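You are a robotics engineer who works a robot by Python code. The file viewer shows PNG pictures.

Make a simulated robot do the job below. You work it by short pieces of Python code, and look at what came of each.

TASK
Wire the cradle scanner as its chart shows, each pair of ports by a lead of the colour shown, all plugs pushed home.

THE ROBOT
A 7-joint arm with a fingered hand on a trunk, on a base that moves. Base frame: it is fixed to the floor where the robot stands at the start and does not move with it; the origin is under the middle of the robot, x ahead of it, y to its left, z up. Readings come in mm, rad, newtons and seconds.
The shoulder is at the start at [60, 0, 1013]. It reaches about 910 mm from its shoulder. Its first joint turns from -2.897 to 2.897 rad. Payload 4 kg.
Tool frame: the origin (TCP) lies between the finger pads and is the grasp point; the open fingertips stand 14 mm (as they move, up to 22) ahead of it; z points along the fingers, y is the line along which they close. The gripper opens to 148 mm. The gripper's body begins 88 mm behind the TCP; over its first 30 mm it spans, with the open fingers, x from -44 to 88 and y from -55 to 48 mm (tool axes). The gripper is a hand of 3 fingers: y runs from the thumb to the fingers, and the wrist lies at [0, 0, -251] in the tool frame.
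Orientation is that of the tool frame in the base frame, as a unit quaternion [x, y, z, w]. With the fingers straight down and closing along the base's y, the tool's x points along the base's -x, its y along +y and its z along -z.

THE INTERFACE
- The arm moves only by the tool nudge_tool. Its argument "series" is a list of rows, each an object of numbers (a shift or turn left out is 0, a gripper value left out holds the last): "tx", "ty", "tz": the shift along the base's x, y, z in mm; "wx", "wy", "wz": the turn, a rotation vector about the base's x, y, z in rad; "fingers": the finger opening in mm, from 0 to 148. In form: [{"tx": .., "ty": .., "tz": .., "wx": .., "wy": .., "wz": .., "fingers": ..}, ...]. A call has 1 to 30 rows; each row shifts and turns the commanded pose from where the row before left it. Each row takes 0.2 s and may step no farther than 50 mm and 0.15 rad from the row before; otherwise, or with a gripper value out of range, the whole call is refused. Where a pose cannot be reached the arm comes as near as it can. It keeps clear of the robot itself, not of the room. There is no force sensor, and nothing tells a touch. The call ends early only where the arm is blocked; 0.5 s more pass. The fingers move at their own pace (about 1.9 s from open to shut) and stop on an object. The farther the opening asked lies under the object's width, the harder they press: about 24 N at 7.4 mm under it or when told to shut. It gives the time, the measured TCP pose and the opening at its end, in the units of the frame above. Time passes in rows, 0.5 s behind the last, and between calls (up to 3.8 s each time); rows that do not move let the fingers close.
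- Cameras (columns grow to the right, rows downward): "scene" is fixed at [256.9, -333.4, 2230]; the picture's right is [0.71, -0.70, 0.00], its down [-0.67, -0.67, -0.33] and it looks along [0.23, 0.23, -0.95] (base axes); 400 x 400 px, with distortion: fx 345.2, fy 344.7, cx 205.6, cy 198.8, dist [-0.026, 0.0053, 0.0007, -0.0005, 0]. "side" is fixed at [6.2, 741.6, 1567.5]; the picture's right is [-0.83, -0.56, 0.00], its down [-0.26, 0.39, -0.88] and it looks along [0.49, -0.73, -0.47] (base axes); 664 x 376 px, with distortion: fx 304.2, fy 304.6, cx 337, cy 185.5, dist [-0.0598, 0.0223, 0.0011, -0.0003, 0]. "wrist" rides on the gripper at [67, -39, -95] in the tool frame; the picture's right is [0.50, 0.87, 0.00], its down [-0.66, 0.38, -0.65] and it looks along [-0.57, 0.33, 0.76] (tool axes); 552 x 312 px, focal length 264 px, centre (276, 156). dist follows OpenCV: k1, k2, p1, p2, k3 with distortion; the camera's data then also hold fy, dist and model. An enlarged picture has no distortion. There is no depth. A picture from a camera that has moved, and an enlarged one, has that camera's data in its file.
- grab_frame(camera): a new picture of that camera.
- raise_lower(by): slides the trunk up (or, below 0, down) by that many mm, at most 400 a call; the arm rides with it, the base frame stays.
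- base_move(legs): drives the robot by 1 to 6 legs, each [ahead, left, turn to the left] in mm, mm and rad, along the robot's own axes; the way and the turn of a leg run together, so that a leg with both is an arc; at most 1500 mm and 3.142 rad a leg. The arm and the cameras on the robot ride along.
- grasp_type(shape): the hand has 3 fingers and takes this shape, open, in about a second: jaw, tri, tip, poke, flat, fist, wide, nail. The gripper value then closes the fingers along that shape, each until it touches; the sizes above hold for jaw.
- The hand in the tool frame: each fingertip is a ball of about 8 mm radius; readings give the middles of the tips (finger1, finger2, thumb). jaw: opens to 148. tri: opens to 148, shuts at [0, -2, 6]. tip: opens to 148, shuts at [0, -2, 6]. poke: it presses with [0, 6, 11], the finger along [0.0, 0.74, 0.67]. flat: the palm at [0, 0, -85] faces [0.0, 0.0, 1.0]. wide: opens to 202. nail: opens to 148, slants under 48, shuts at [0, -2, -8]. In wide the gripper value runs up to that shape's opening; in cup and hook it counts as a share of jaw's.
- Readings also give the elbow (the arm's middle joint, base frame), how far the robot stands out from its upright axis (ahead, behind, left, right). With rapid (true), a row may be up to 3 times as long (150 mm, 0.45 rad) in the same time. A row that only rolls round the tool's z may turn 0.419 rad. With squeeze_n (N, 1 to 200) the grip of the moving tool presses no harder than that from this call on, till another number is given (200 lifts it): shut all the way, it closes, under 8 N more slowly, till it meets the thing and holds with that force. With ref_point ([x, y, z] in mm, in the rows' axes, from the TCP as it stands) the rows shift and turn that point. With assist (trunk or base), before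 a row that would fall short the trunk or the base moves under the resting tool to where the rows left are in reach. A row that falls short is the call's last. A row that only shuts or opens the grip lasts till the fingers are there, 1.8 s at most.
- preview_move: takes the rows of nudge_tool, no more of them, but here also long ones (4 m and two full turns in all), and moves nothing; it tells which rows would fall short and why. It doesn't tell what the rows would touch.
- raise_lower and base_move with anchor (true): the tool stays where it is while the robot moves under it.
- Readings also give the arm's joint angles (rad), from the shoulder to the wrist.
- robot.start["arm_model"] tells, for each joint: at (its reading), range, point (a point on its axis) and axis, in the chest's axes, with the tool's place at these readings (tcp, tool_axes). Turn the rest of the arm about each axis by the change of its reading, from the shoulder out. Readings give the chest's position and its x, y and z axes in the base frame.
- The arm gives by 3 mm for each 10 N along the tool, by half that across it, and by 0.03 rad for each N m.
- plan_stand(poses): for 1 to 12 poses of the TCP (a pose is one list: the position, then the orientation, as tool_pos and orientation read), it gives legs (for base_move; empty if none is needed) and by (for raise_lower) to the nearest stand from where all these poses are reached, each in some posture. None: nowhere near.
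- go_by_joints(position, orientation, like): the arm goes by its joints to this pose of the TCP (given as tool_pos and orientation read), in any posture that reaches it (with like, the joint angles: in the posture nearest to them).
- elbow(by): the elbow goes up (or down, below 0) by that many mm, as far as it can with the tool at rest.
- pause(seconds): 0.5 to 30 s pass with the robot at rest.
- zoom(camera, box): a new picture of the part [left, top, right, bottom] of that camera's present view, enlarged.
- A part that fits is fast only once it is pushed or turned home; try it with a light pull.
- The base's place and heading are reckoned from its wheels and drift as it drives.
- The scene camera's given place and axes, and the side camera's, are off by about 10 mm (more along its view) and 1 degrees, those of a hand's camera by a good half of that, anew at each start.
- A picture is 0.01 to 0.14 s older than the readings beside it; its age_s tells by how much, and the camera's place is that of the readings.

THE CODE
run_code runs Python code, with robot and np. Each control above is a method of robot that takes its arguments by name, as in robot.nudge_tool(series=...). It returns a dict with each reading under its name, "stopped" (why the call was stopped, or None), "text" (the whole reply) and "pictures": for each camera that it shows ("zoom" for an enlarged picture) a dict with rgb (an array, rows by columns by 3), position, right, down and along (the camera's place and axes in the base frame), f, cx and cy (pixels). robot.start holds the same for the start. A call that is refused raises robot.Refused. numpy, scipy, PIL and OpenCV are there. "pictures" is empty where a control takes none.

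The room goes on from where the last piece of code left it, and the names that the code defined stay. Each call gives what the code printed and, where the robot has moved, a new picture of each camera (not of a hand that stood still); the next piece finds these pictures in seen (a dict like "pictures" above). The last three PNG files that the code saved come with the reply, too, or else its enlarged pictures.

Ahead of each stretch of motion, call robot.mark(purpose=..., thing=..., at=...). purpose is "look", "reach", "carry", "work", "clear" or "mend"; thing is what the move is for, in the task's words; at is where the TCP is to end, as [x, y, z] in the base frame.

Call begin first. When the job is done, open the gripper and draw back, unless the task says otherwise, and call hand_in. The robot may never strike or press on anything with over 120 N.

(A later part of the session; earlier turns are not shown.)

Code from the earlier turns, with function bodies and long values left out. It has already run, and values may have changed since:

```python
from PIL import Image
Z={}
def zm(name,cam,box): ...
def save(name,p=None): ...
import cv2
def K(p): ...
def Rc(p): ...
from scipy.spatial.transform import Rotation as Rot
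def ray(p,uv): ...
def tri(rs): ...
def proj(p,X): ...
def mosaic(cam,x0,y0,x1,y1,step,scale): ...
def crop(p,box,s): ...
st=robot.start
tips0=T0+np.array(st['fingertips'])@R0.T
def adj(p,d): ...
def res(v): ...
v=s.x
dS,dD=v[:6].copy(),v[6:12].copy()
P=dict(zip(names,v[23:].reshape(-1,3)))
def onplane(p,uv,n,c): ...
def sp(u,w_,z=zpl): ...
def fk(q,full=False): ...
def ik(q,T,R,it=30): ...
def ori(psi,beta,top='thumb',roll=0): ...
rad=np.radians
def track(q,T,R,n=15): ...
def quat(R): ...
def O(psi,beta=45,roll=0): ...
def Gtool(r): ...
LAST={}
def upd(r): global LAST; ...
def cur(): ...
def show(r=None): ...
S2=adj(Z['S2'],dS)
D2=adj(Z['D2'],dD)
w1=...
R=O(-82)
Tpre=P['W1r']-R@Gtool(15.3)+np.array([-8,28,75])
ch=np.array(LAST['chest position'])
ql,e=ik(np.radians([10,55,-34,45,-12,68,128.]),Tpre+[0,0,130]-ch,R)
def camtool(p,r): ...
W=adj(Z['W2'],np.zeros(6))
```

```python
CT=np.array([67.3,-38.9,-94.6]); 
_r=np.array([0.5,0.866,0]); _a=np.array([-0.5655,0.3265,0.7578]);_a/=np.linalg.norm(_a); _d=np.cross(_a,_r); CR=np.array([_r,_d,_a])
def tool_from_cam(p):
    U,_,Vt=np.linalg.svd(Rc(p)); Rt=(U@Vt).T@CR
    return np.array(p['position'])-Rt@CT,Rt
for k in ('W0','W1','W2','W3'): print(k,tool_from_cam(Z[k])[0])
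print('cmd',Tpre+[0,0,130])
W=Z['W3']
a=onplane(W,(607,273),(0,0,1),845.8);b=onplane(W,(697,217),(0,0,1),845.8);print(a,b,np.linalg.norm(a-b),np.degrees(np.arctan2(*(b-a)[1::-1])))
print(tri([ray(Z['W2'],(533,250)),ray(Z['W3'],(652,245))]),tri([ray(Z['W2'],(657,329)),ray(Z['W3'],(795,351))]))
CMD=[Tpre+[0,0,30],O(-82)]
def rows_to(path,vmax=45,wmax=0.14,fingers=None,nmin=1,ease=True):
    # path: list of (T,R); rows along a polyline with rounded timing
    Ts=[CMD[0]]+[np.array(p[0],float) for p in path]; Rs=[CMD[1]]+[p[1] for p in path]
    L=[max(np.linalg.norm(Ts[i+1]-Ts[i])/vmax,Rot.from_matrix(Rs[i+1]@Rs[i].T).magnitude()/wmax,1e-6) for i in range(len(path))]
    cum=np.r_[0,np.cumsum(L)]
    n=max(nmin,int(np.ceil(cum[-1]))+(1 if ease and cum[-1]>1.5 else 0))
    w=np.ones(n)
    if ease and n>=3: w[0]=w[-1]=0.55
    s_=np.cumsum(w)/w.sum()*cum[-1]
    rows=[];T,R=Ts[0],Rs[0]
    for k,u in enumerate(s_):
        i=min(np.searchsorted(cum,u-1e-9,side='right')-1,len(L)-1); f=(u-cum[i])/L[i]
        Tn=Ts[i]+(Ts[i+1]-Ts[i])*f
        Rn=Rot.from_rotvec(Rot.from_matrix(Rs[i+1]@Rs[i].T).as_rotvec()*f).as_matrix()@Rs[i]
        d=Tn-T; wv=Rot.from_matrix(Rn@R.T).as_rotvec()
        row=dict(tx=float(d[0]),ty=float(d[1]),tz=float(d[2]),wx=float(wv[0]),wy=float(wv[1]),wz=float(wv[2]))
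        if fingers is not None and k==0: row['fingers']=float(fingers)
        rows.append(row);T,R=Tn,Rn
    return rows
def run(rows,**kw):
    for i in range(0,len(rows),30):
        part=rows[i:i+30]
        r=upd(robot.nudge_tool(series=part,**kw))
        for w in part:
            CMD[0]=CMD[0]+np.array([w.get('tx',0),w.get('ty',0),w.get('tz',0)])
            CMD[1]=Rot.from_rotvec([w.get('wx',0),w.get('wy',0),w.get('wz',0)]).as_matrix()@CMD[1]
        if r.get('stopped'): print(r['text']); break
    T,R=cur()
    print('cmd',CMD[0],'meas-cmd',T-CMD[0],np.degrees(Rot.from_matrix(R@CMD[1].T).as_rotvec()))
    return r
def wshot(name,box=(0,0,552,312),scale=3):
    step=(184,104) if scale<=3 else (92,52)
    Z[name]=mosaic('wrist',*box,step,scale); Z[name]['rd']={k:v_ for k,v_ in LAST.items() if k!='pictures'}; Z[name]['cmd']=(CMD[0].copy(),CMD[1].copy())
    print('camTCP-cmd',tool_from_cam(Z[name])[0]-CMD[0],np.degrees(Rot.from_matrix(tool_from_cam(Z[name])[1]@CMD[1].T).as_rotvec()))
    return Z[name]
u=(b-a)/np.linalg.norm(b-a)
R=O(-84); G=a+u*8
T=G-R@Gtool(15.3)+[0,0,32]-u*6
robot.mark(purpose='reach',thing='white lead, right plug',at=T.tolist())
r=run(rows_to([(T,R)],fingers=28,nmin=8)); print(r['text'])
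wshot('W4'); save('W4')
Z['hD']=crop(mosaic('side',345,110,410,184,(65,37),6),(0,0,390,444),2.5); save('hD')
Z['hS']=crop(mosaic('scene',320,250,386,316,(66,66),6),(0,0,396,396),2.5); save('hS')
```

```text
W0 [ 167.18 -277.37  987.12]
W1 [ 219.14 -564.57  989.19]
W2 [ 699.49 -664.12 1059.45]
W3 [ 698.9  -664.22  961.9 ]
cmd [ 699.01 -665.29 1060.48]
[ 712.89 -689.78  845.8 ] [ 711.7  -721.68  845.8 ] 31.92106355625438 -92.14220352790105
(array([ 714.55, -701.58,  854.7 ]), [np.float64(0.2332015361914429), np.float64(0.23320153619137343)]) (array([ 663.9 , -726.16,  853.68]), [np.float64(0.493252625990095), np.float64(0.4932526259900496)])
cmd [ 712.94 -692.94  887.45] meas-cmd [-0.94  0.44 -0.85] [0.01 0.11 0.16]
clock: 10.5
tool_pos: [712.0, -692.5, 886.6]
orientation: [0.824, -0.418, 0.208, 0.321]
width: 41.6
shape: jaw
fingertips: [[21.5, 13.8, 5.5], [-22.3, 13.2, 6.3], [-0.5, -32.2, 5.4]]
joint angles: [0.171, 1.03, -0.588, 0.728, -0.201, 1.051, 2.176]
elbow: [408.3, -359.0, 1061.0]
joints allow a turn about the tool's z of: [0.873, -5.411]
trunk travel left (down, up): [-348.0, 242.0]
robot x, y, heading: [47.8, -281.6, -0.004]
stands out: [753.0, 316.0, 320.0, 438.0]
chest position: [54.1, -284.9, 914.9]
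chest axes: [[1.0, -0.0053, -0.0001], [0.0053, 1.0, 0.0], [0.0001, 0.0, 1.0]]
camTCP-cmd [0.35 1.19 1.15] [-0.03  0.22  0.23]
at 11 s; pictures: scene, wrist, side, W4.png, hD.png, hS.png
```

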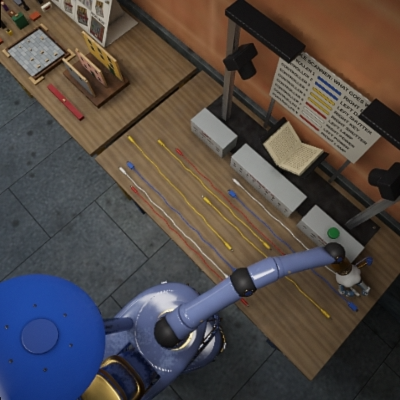

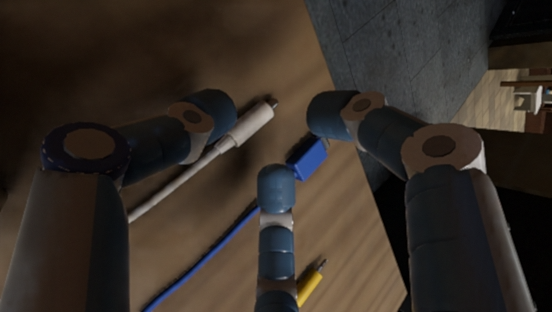

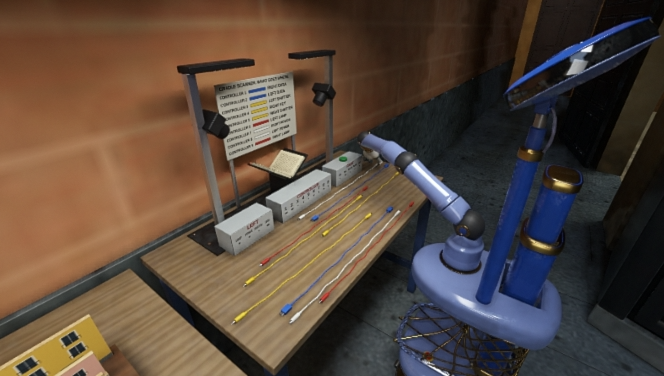

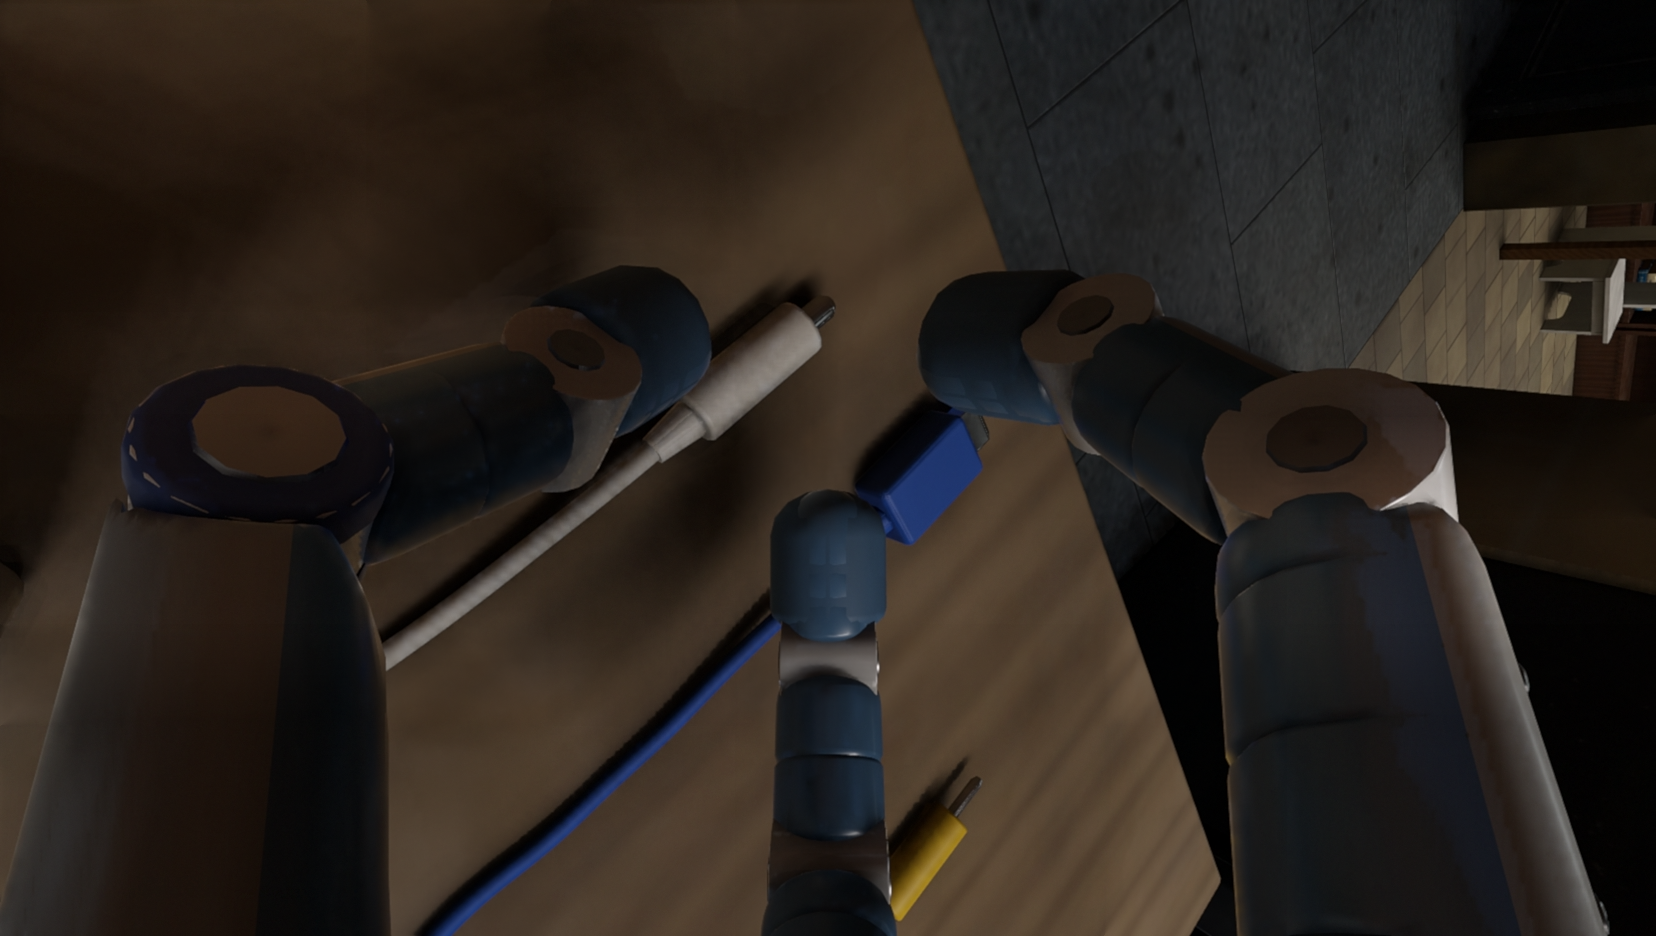

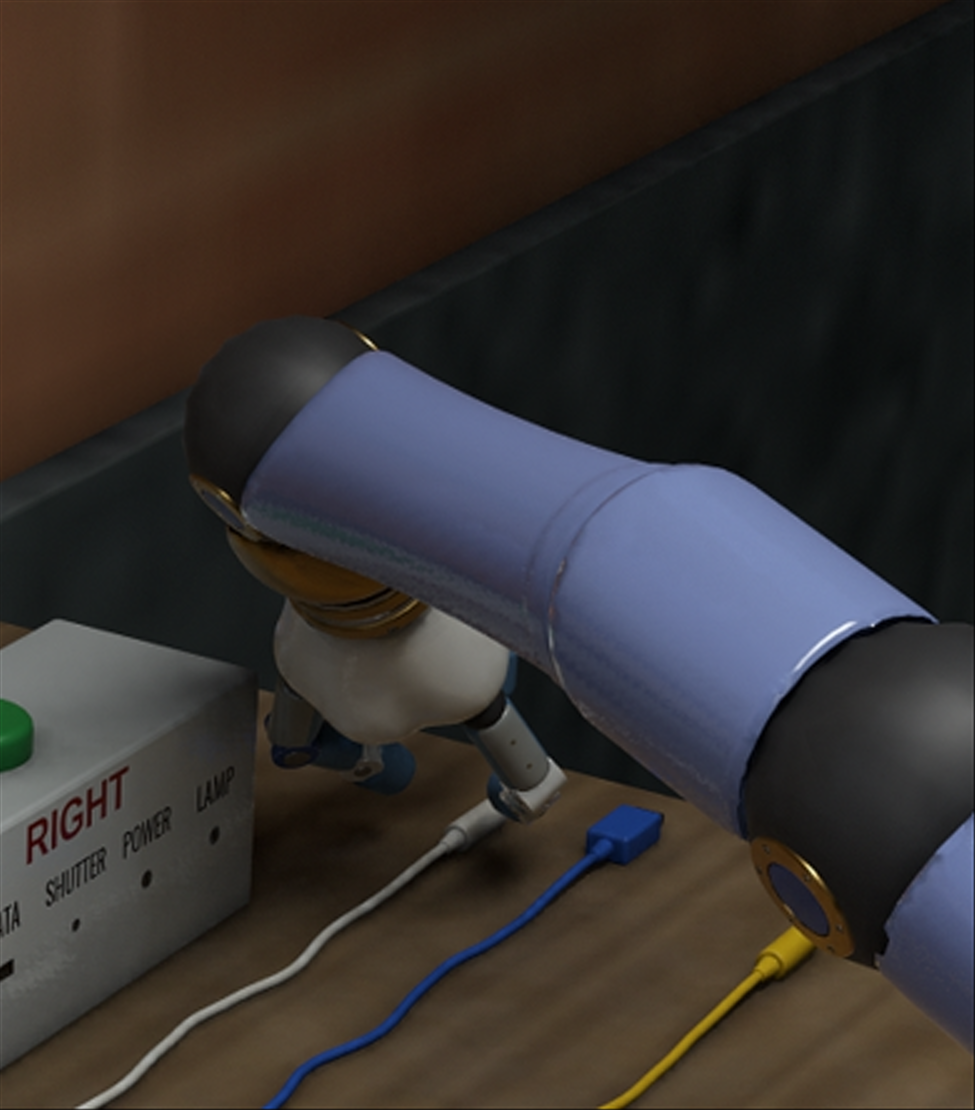

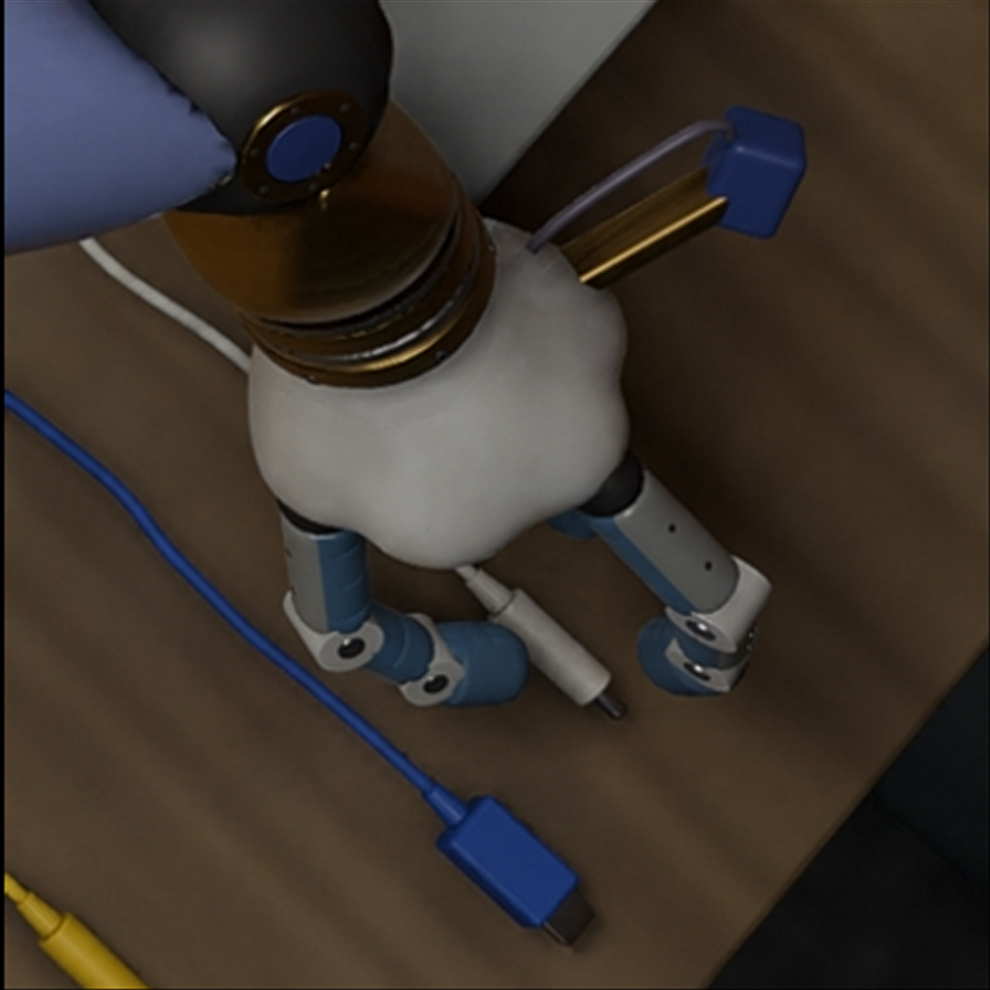

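```python
r=robot.grab_frame(camera='wrist'); print(r.keys()); print(r['text'])
o4={'W1r':[(533,250),(652,245),(750,372)],'B1r':[(657,329),(795,351),(921,477)]}
for k,l in o4.items(): print(k,tri([ray(Z[n],uv) for n,uv in zip(('W2','W3','W4'),l)]))
print('Y2r tip',tri([ray(Z['W2'],(714,538)),ray(Z['W3'],(849,612)),ray(Z['W4'],(980,780))]))
print('table corner',tri([ray(Z['W2'],(964,691)),ray(Z['W4'],(1220,882))]))
for z in (846,850,854):
    a=onplane(Z['W4'],(697,415),(0,0,1),z);b=onplane(Z['W4'],(803,326),(0,0,1),z);print(z,a,b,np.linalg.norm(a-b))
print(proj(Z['W0'],tips0))
wshot('W4z',(160,70,400,220),6); save('W4z')
```

```text
dict_keys(['stopped', 'text', 'taken', 'pictures'])
taken
W1r (array([ 714.15, -702.94,  851.82]), [np.float64(0.4333754034897231), np.float64(0.5209217659367047), np.float64(0.7174321677230943)])
B1r (array([ 662.77, -727.97,  850.39]), [np.float64(0.4604812105676484), np.float64(0.8746441317182797), np.float64(0.7308518458935179)])
Y2r tip (array([ 570.76, -697.65,  852.92]), [np.float64(0.5327256666485299), np.float64(0.8129364923305672), np.float64(1.0071860740915286)])
table corner (array([ 358.38, -775.61,  849.57]), [np.float64(0.012478111209343497), np.float64(0.012478111209543322)])
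846 [ 712.18 -691.71  846.  ] [ 711.6  -722.16  846.  ] 30.455364021384185
850 [ 714.05 -690.35  850.  ] [ 713.5  -719.91  850.  ] 29.564204869331956
854 [ 715.93 -688.99  854.  ] [ 715.39 -717.66  854.  ] 28.673045717279727
[[1392.79  173.59]
 [ 829.84  712.82]
 [ 263.32  168.83]]
camTCP-cmd [0.35 1.19 1.15] [-0.03  0.22  0.23]
at 11 s; pictures: W4z.png
```

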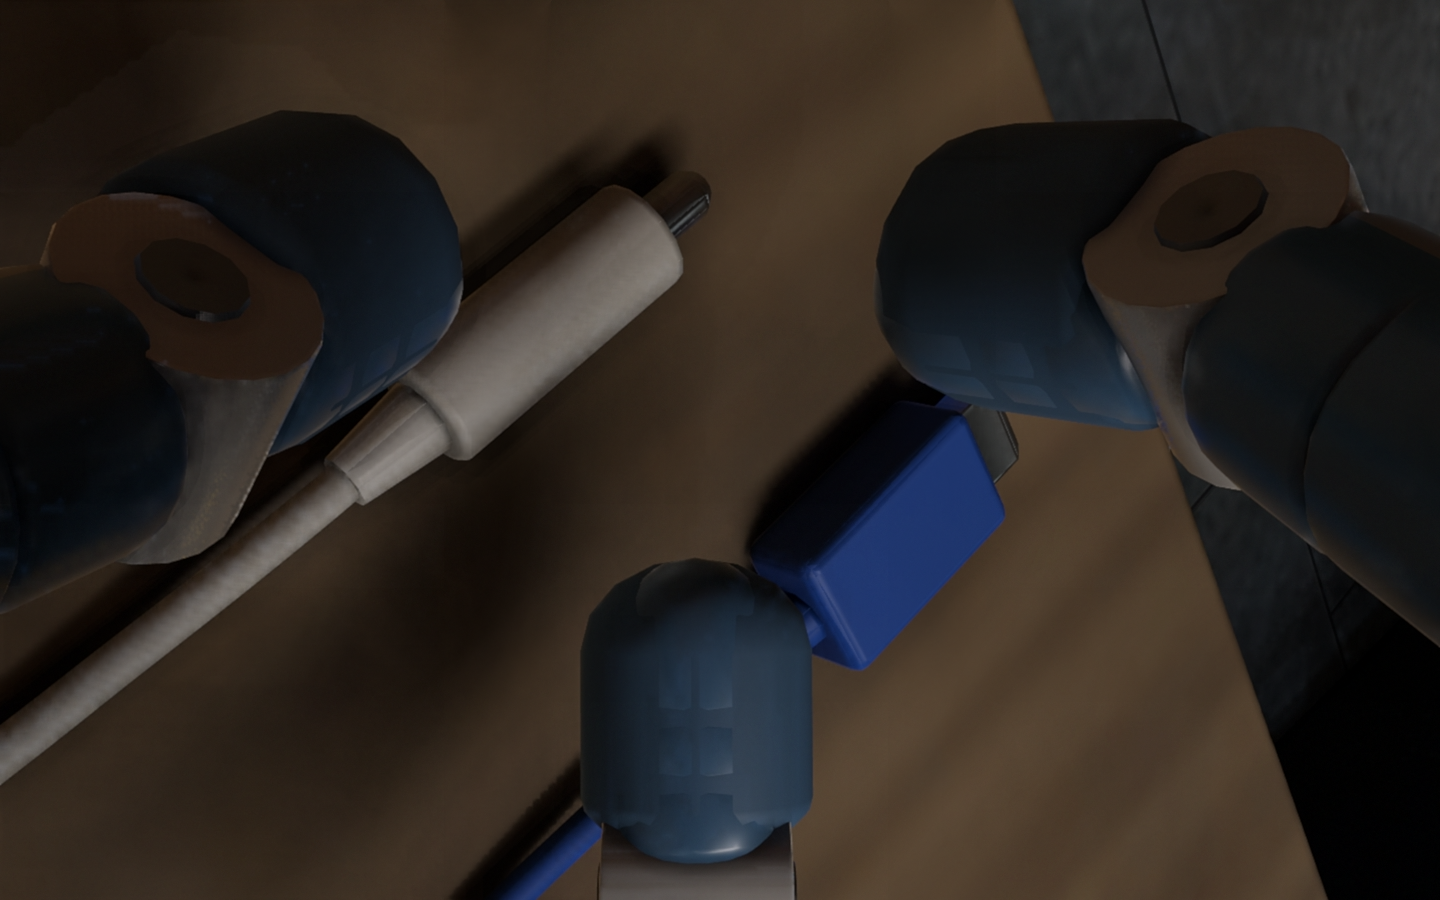

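```python
r=upd(robot.pause(seconds=0.5)); show()
def toolcam(p):
    q=dict(p); q.update(position=CT.copy(),right=CR[0],down=CR[1],along=CR[2]); return q
def draw(p,items,name,s=1):
    im=np.ascontiguousarray(p['rgb'].copy())
    for it in items:
        if it[0]=='ball':
            c=proj(p,it[1]); d=(it[1]-p['position'])@p['along']
            cv2.circle(im,(int(c[0]*16),int(c[1]*16)),int(it[2]*p['f']/d*16),(0,255,0),1,cv2.LINE_AA,4); cv2.drawMarker(im,(int(c[0]),int(c[1])),(0,255,0),cv2.MARKER_CROSS,8)
        elif it[0]=='line':
            c=np.atleast_2d(proj(p,np.array(it[1]))); cv2.polylines(im,[(c*16).astype(np.int32)],False,it[2] if len(it)>2 else (0,255,255),1,cv2.LINE_AA,4)
    Image.fromarray(im).save(name+'.png')
def bright(p,g=0.6):
    q=dict(p); q['rgb']=(255*(p['rgb']/255.)**g).astype(np.uint8); return q
draw(bright(toolcam(Z['W4z'])),[('ball',np.array(t),8) for t in LAST['fingertips']],'o1')
draw(bright(toolcam(Z['W0'])),[('ball',np.array(t),8) for t in st['fingertips']],'o2')
```

```text
t 11.2 pos [712.1, -692.5, 886.7] w 27.2 tips [[13.8, 8.2, 4.3], [-13.9, 8.3, 4.6], [-0.8, -19.7, 4.9]] q [ 10.  59. -34.  42. -12.  60. 125.] elbow [408.3, -359.0, 1061.0] base [47.8, -281.6, -0.004] chest [54.1, -285.0, 914.9]
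at 11 s; pictures: scene, wrist, side, o1.png, o2.png
```

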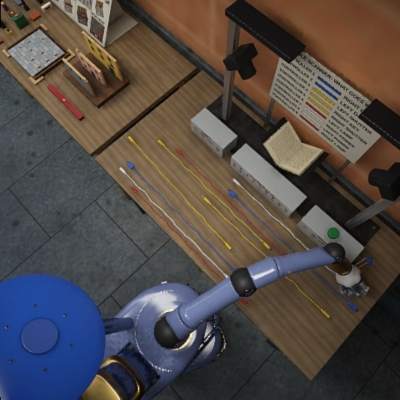

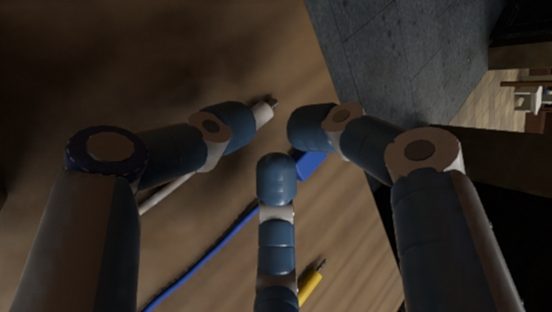

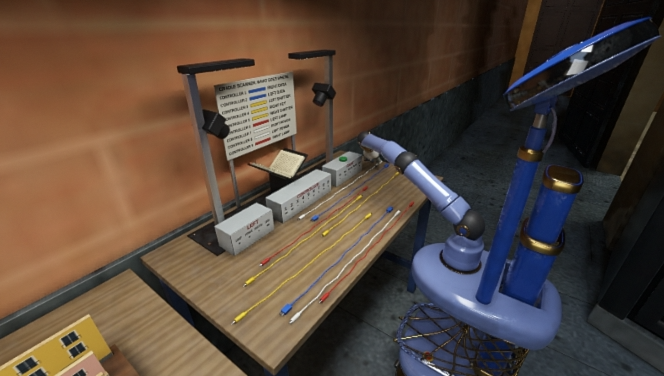

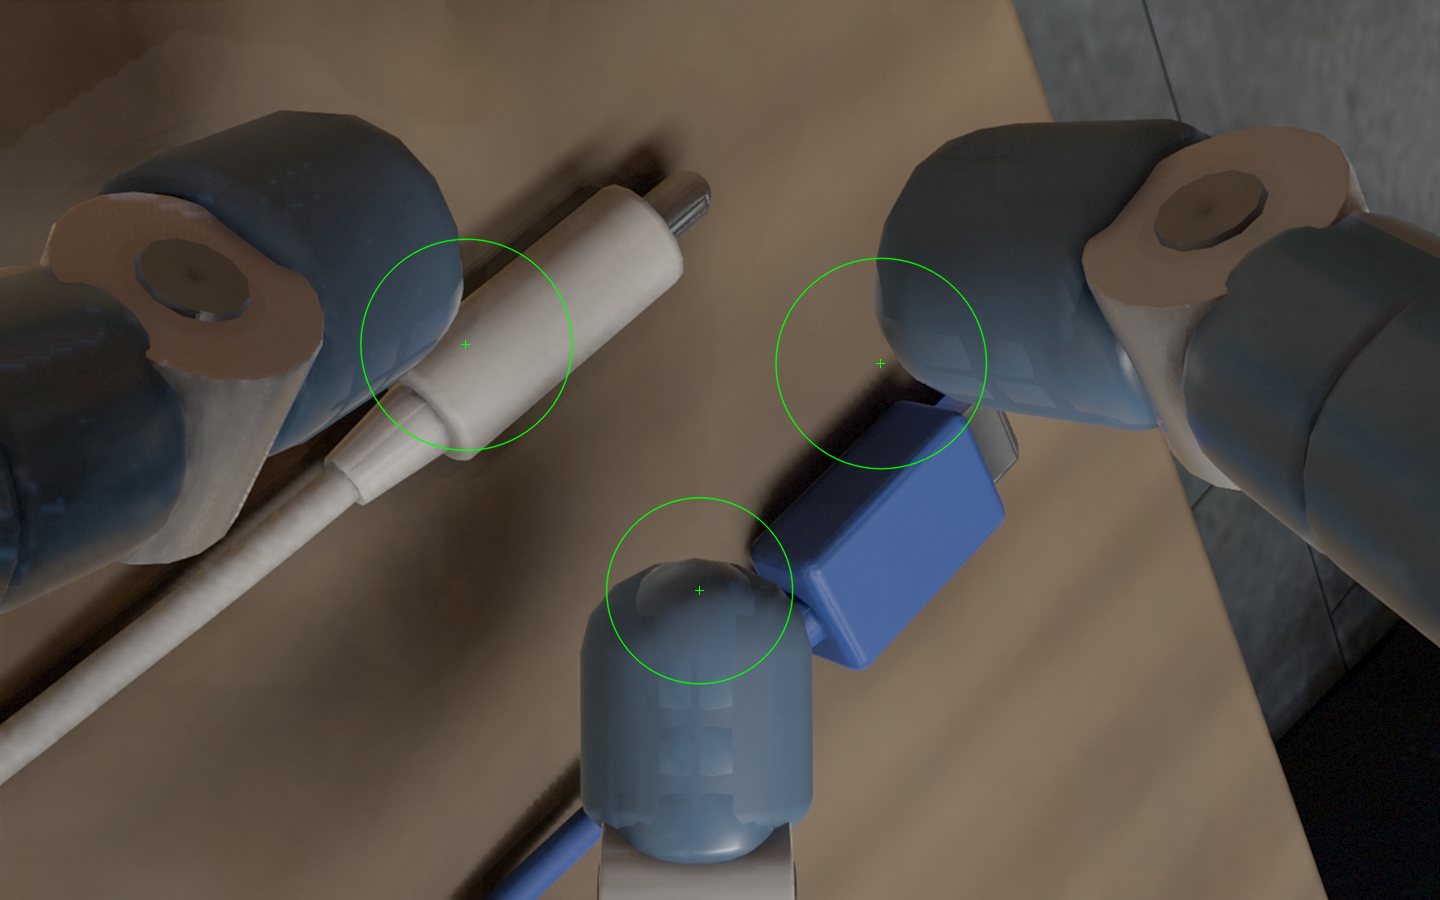

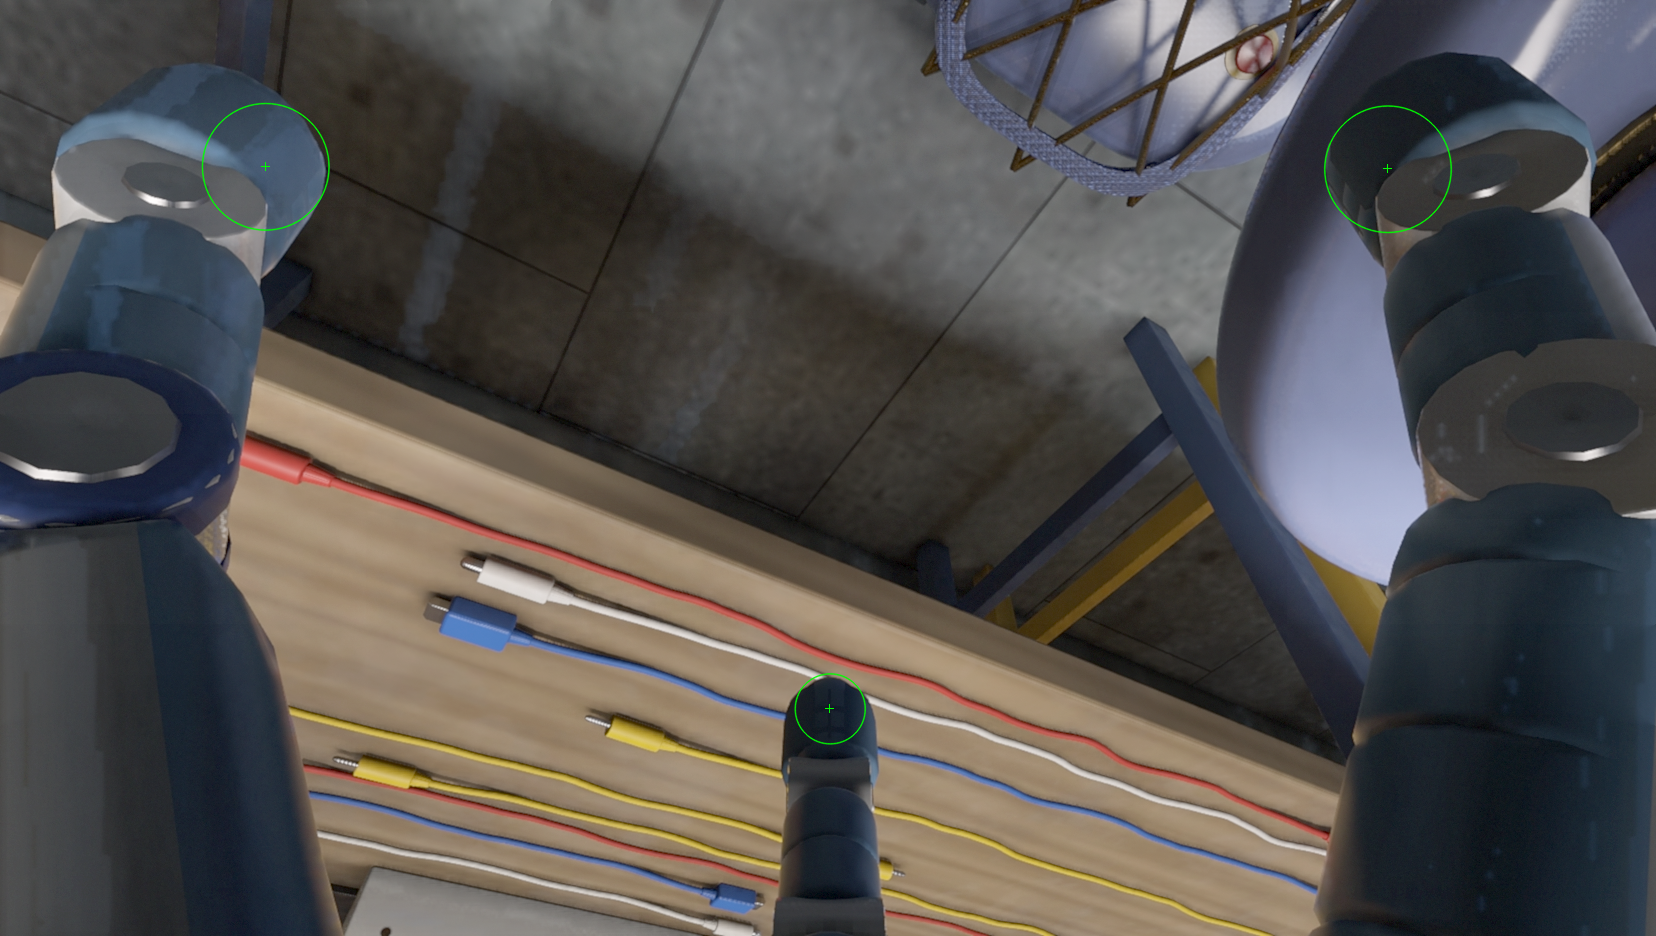

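```python
wshot('W5z',(160,70,400,220),6)
draw(bright(toolcam(Z['W5z'])),[('ball',np.array(t),8) for t in LAST['fingertips']],'o1')
Z['hS']=crop(mosaic('scene',320,250,386,316,(66,66),6),(0,0,396,396),2.5)
T,R=CMD
tp=T+np.array(LAST['fingertips'])@R.T; print(tp)
hS=adj(Z['hS'],dS)
draw(bright(hS),[('ball',t-np.array([6.5,-12,5]),8) for t in tp]+[('ball',P['W1r'],5.5)],'o2')
```

```text
camTCP-cmd [0.28 1.18 1.24] [-0.02  0.2   0.24]
[[ 714.24 -707.27  895.76]
 [ 698.63 -692.1   878.62]
 [ 729.09 -687.23  876.53]]
at 11 s; pictures: o1.png, o2.png
```

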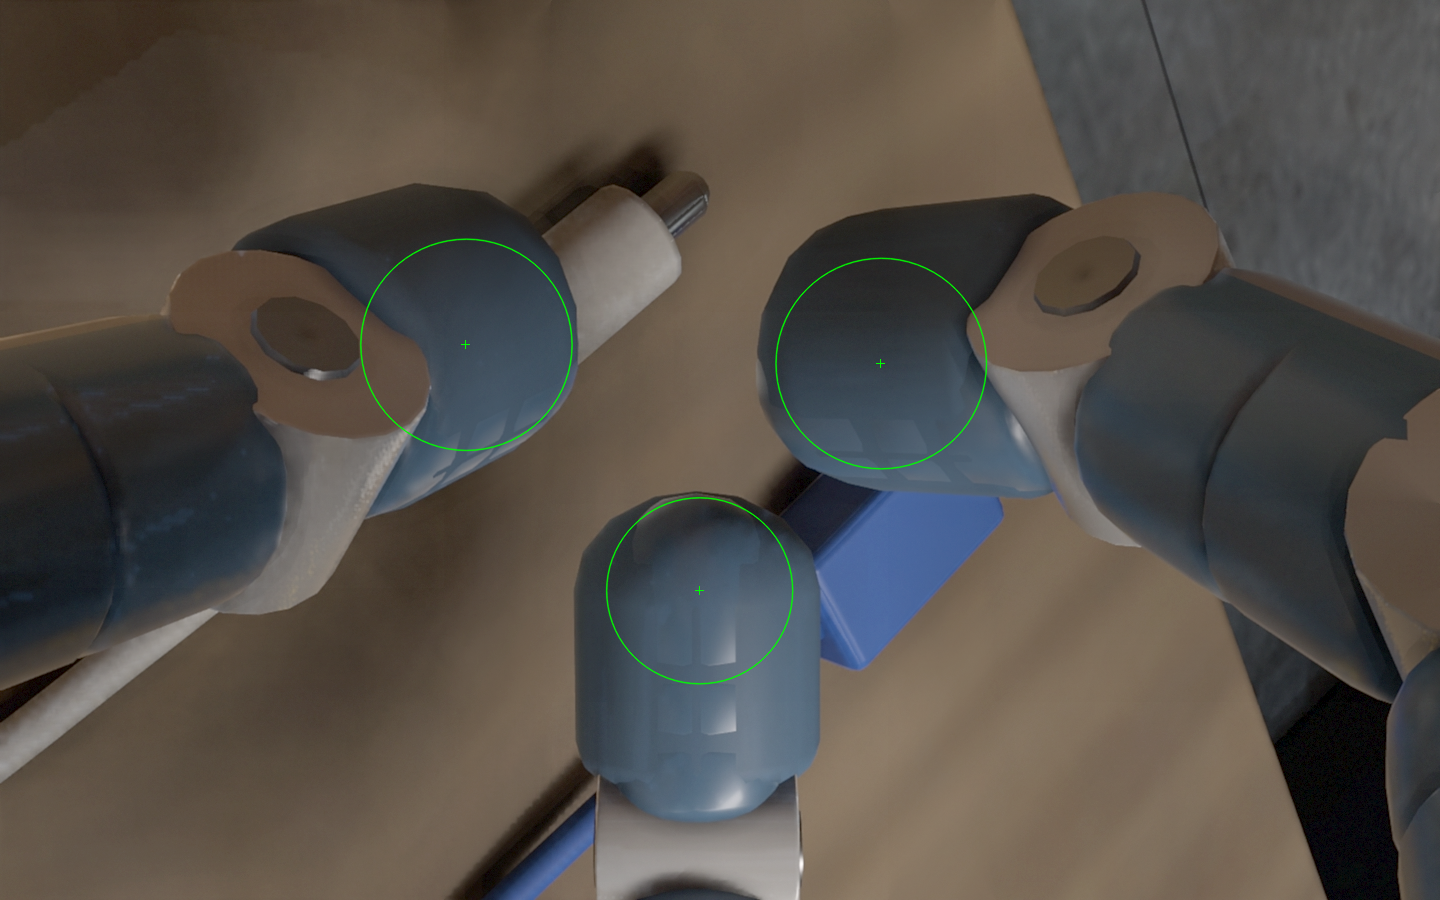

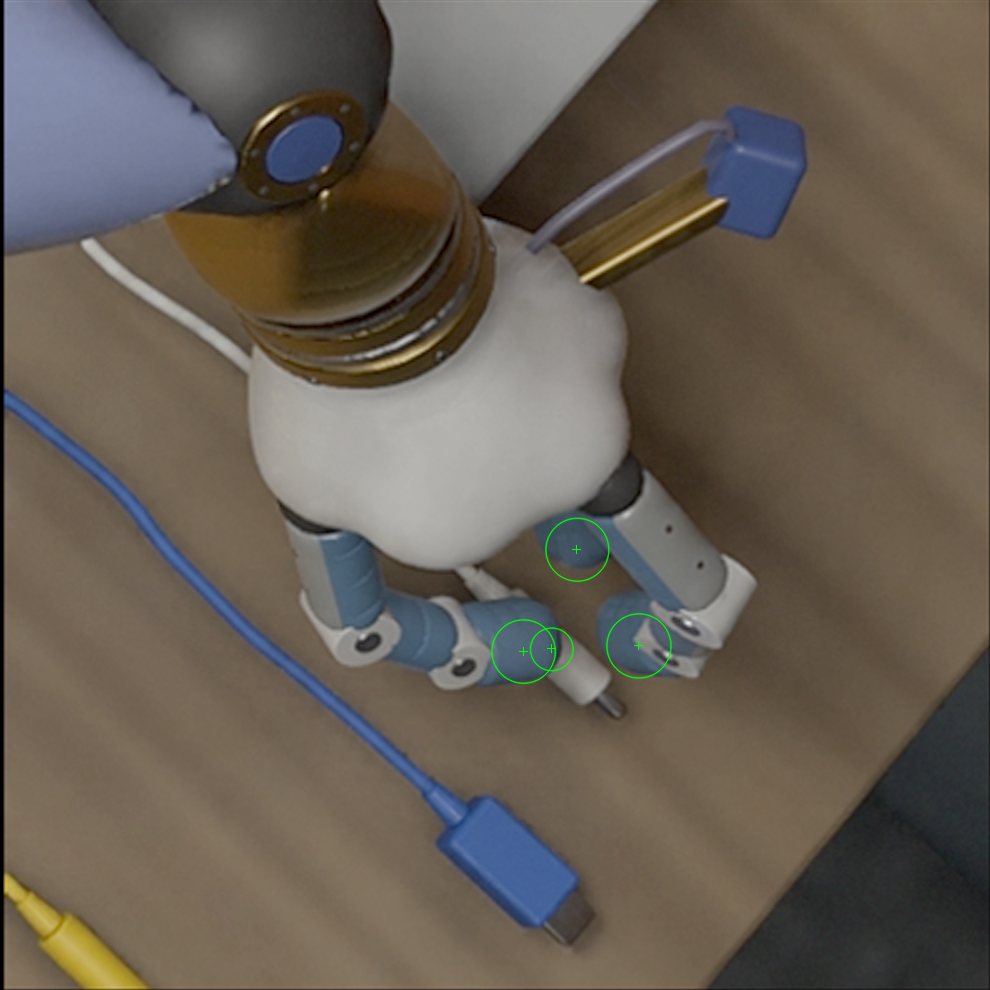

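```python
ZT=845.5
a=onplane(Z['W4'],(697,415),(0,0,1),851);b=onplane(Z['W4'],(803,326),(0,0,1),851)
corr=tool_from_cam(Z['W4'])[0]-CMD[0]; print(a,b,corr)
u=(b-a)/np.linalg.norm(b-a)
def pinchpose(G,psi,tf2,tth,beta=45):
    # tool pose that puts the midpoint of finger2 and thumb at G, their line level and square to heading psi
    R=O(psi,beta); l=R@(np.array(tth)-np.array(tf2)); l/=np.linalg.norm(l)
    want=np.array([-np.sin(rad(psi)),np.cos(rad(psi)),0])
    ax=np.cross(l,want); R=Rot.from_rotvec(ax/np.linalg.norm(ax)*np.arcsin(np.linalg.norm(ax))).as_matrix()@R
    return G-R@((np.array(tth)+np.array(tf2))/2),R
tf2=np.array([-18.8,11.2,5]);tth=np.array([-0.7,-25.3,5.2])
G=a+u*5.5; G[2]=ZT+9.5+3
T,R=pinchpose(G,-82,tf2,tth); print(T,T+R@tf2,T+R@tth)
robot.mark(purpose='reach',thing='white lead, right plug',at=T.tolist())
rows=rows_to([(T,R)],fingers=36,nmin=5)
r=run(rows); show()
wshot('W6z',(160,70,400,220),6)
draw(bright(toolcam(Z['W6z'])),[('ball',np.array(t),8) for t in LAST['fingertips']],'o1')
Z['hD']=crop(mosaic('side',350,140,415,177,(65,37),6),(0,0,390,222),3); save('hD')
Z['hS']=crop(mosaic('scene',320,250,386,316,(66,66),6),(0,0,396,396),2.5); save('hS')
```

```text
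[ 714.52 -690.01  851.  ] [ 713.97 -719.35  851.  ] [0.35 1.19 1.15]
[ 713.1  -700.54  869.99] [ 694.25 -698.35  858.  ] [ 734.59 -692.68  858.  ]
cmd [ 713.1  -700.54  869.99] meas-cmd [ 1.    1.64 -0.69] [-0.06  0.17  0.08]
t 12.7 pos [714.1, -698.9, 869.3] w 35.7 tips [[22.0, 13.4, 5.7], [-22.0, 13.1, 6.5], [0.0, -25.2, 5.6]] q [ 10.  59. -34.  46. -11.  55. 127.] elbow [408.2, -357.2, 1063.8] base [47.8, -281.6, -0.004] chest [54.1, -285.0, 914.9]
camTCP-cmd [-0.68  2.38  0.76] [0.07 0.23 0.07]
at 13 s; pictures: scene, wrist, side, o1.png, hD.png, hS.png
```

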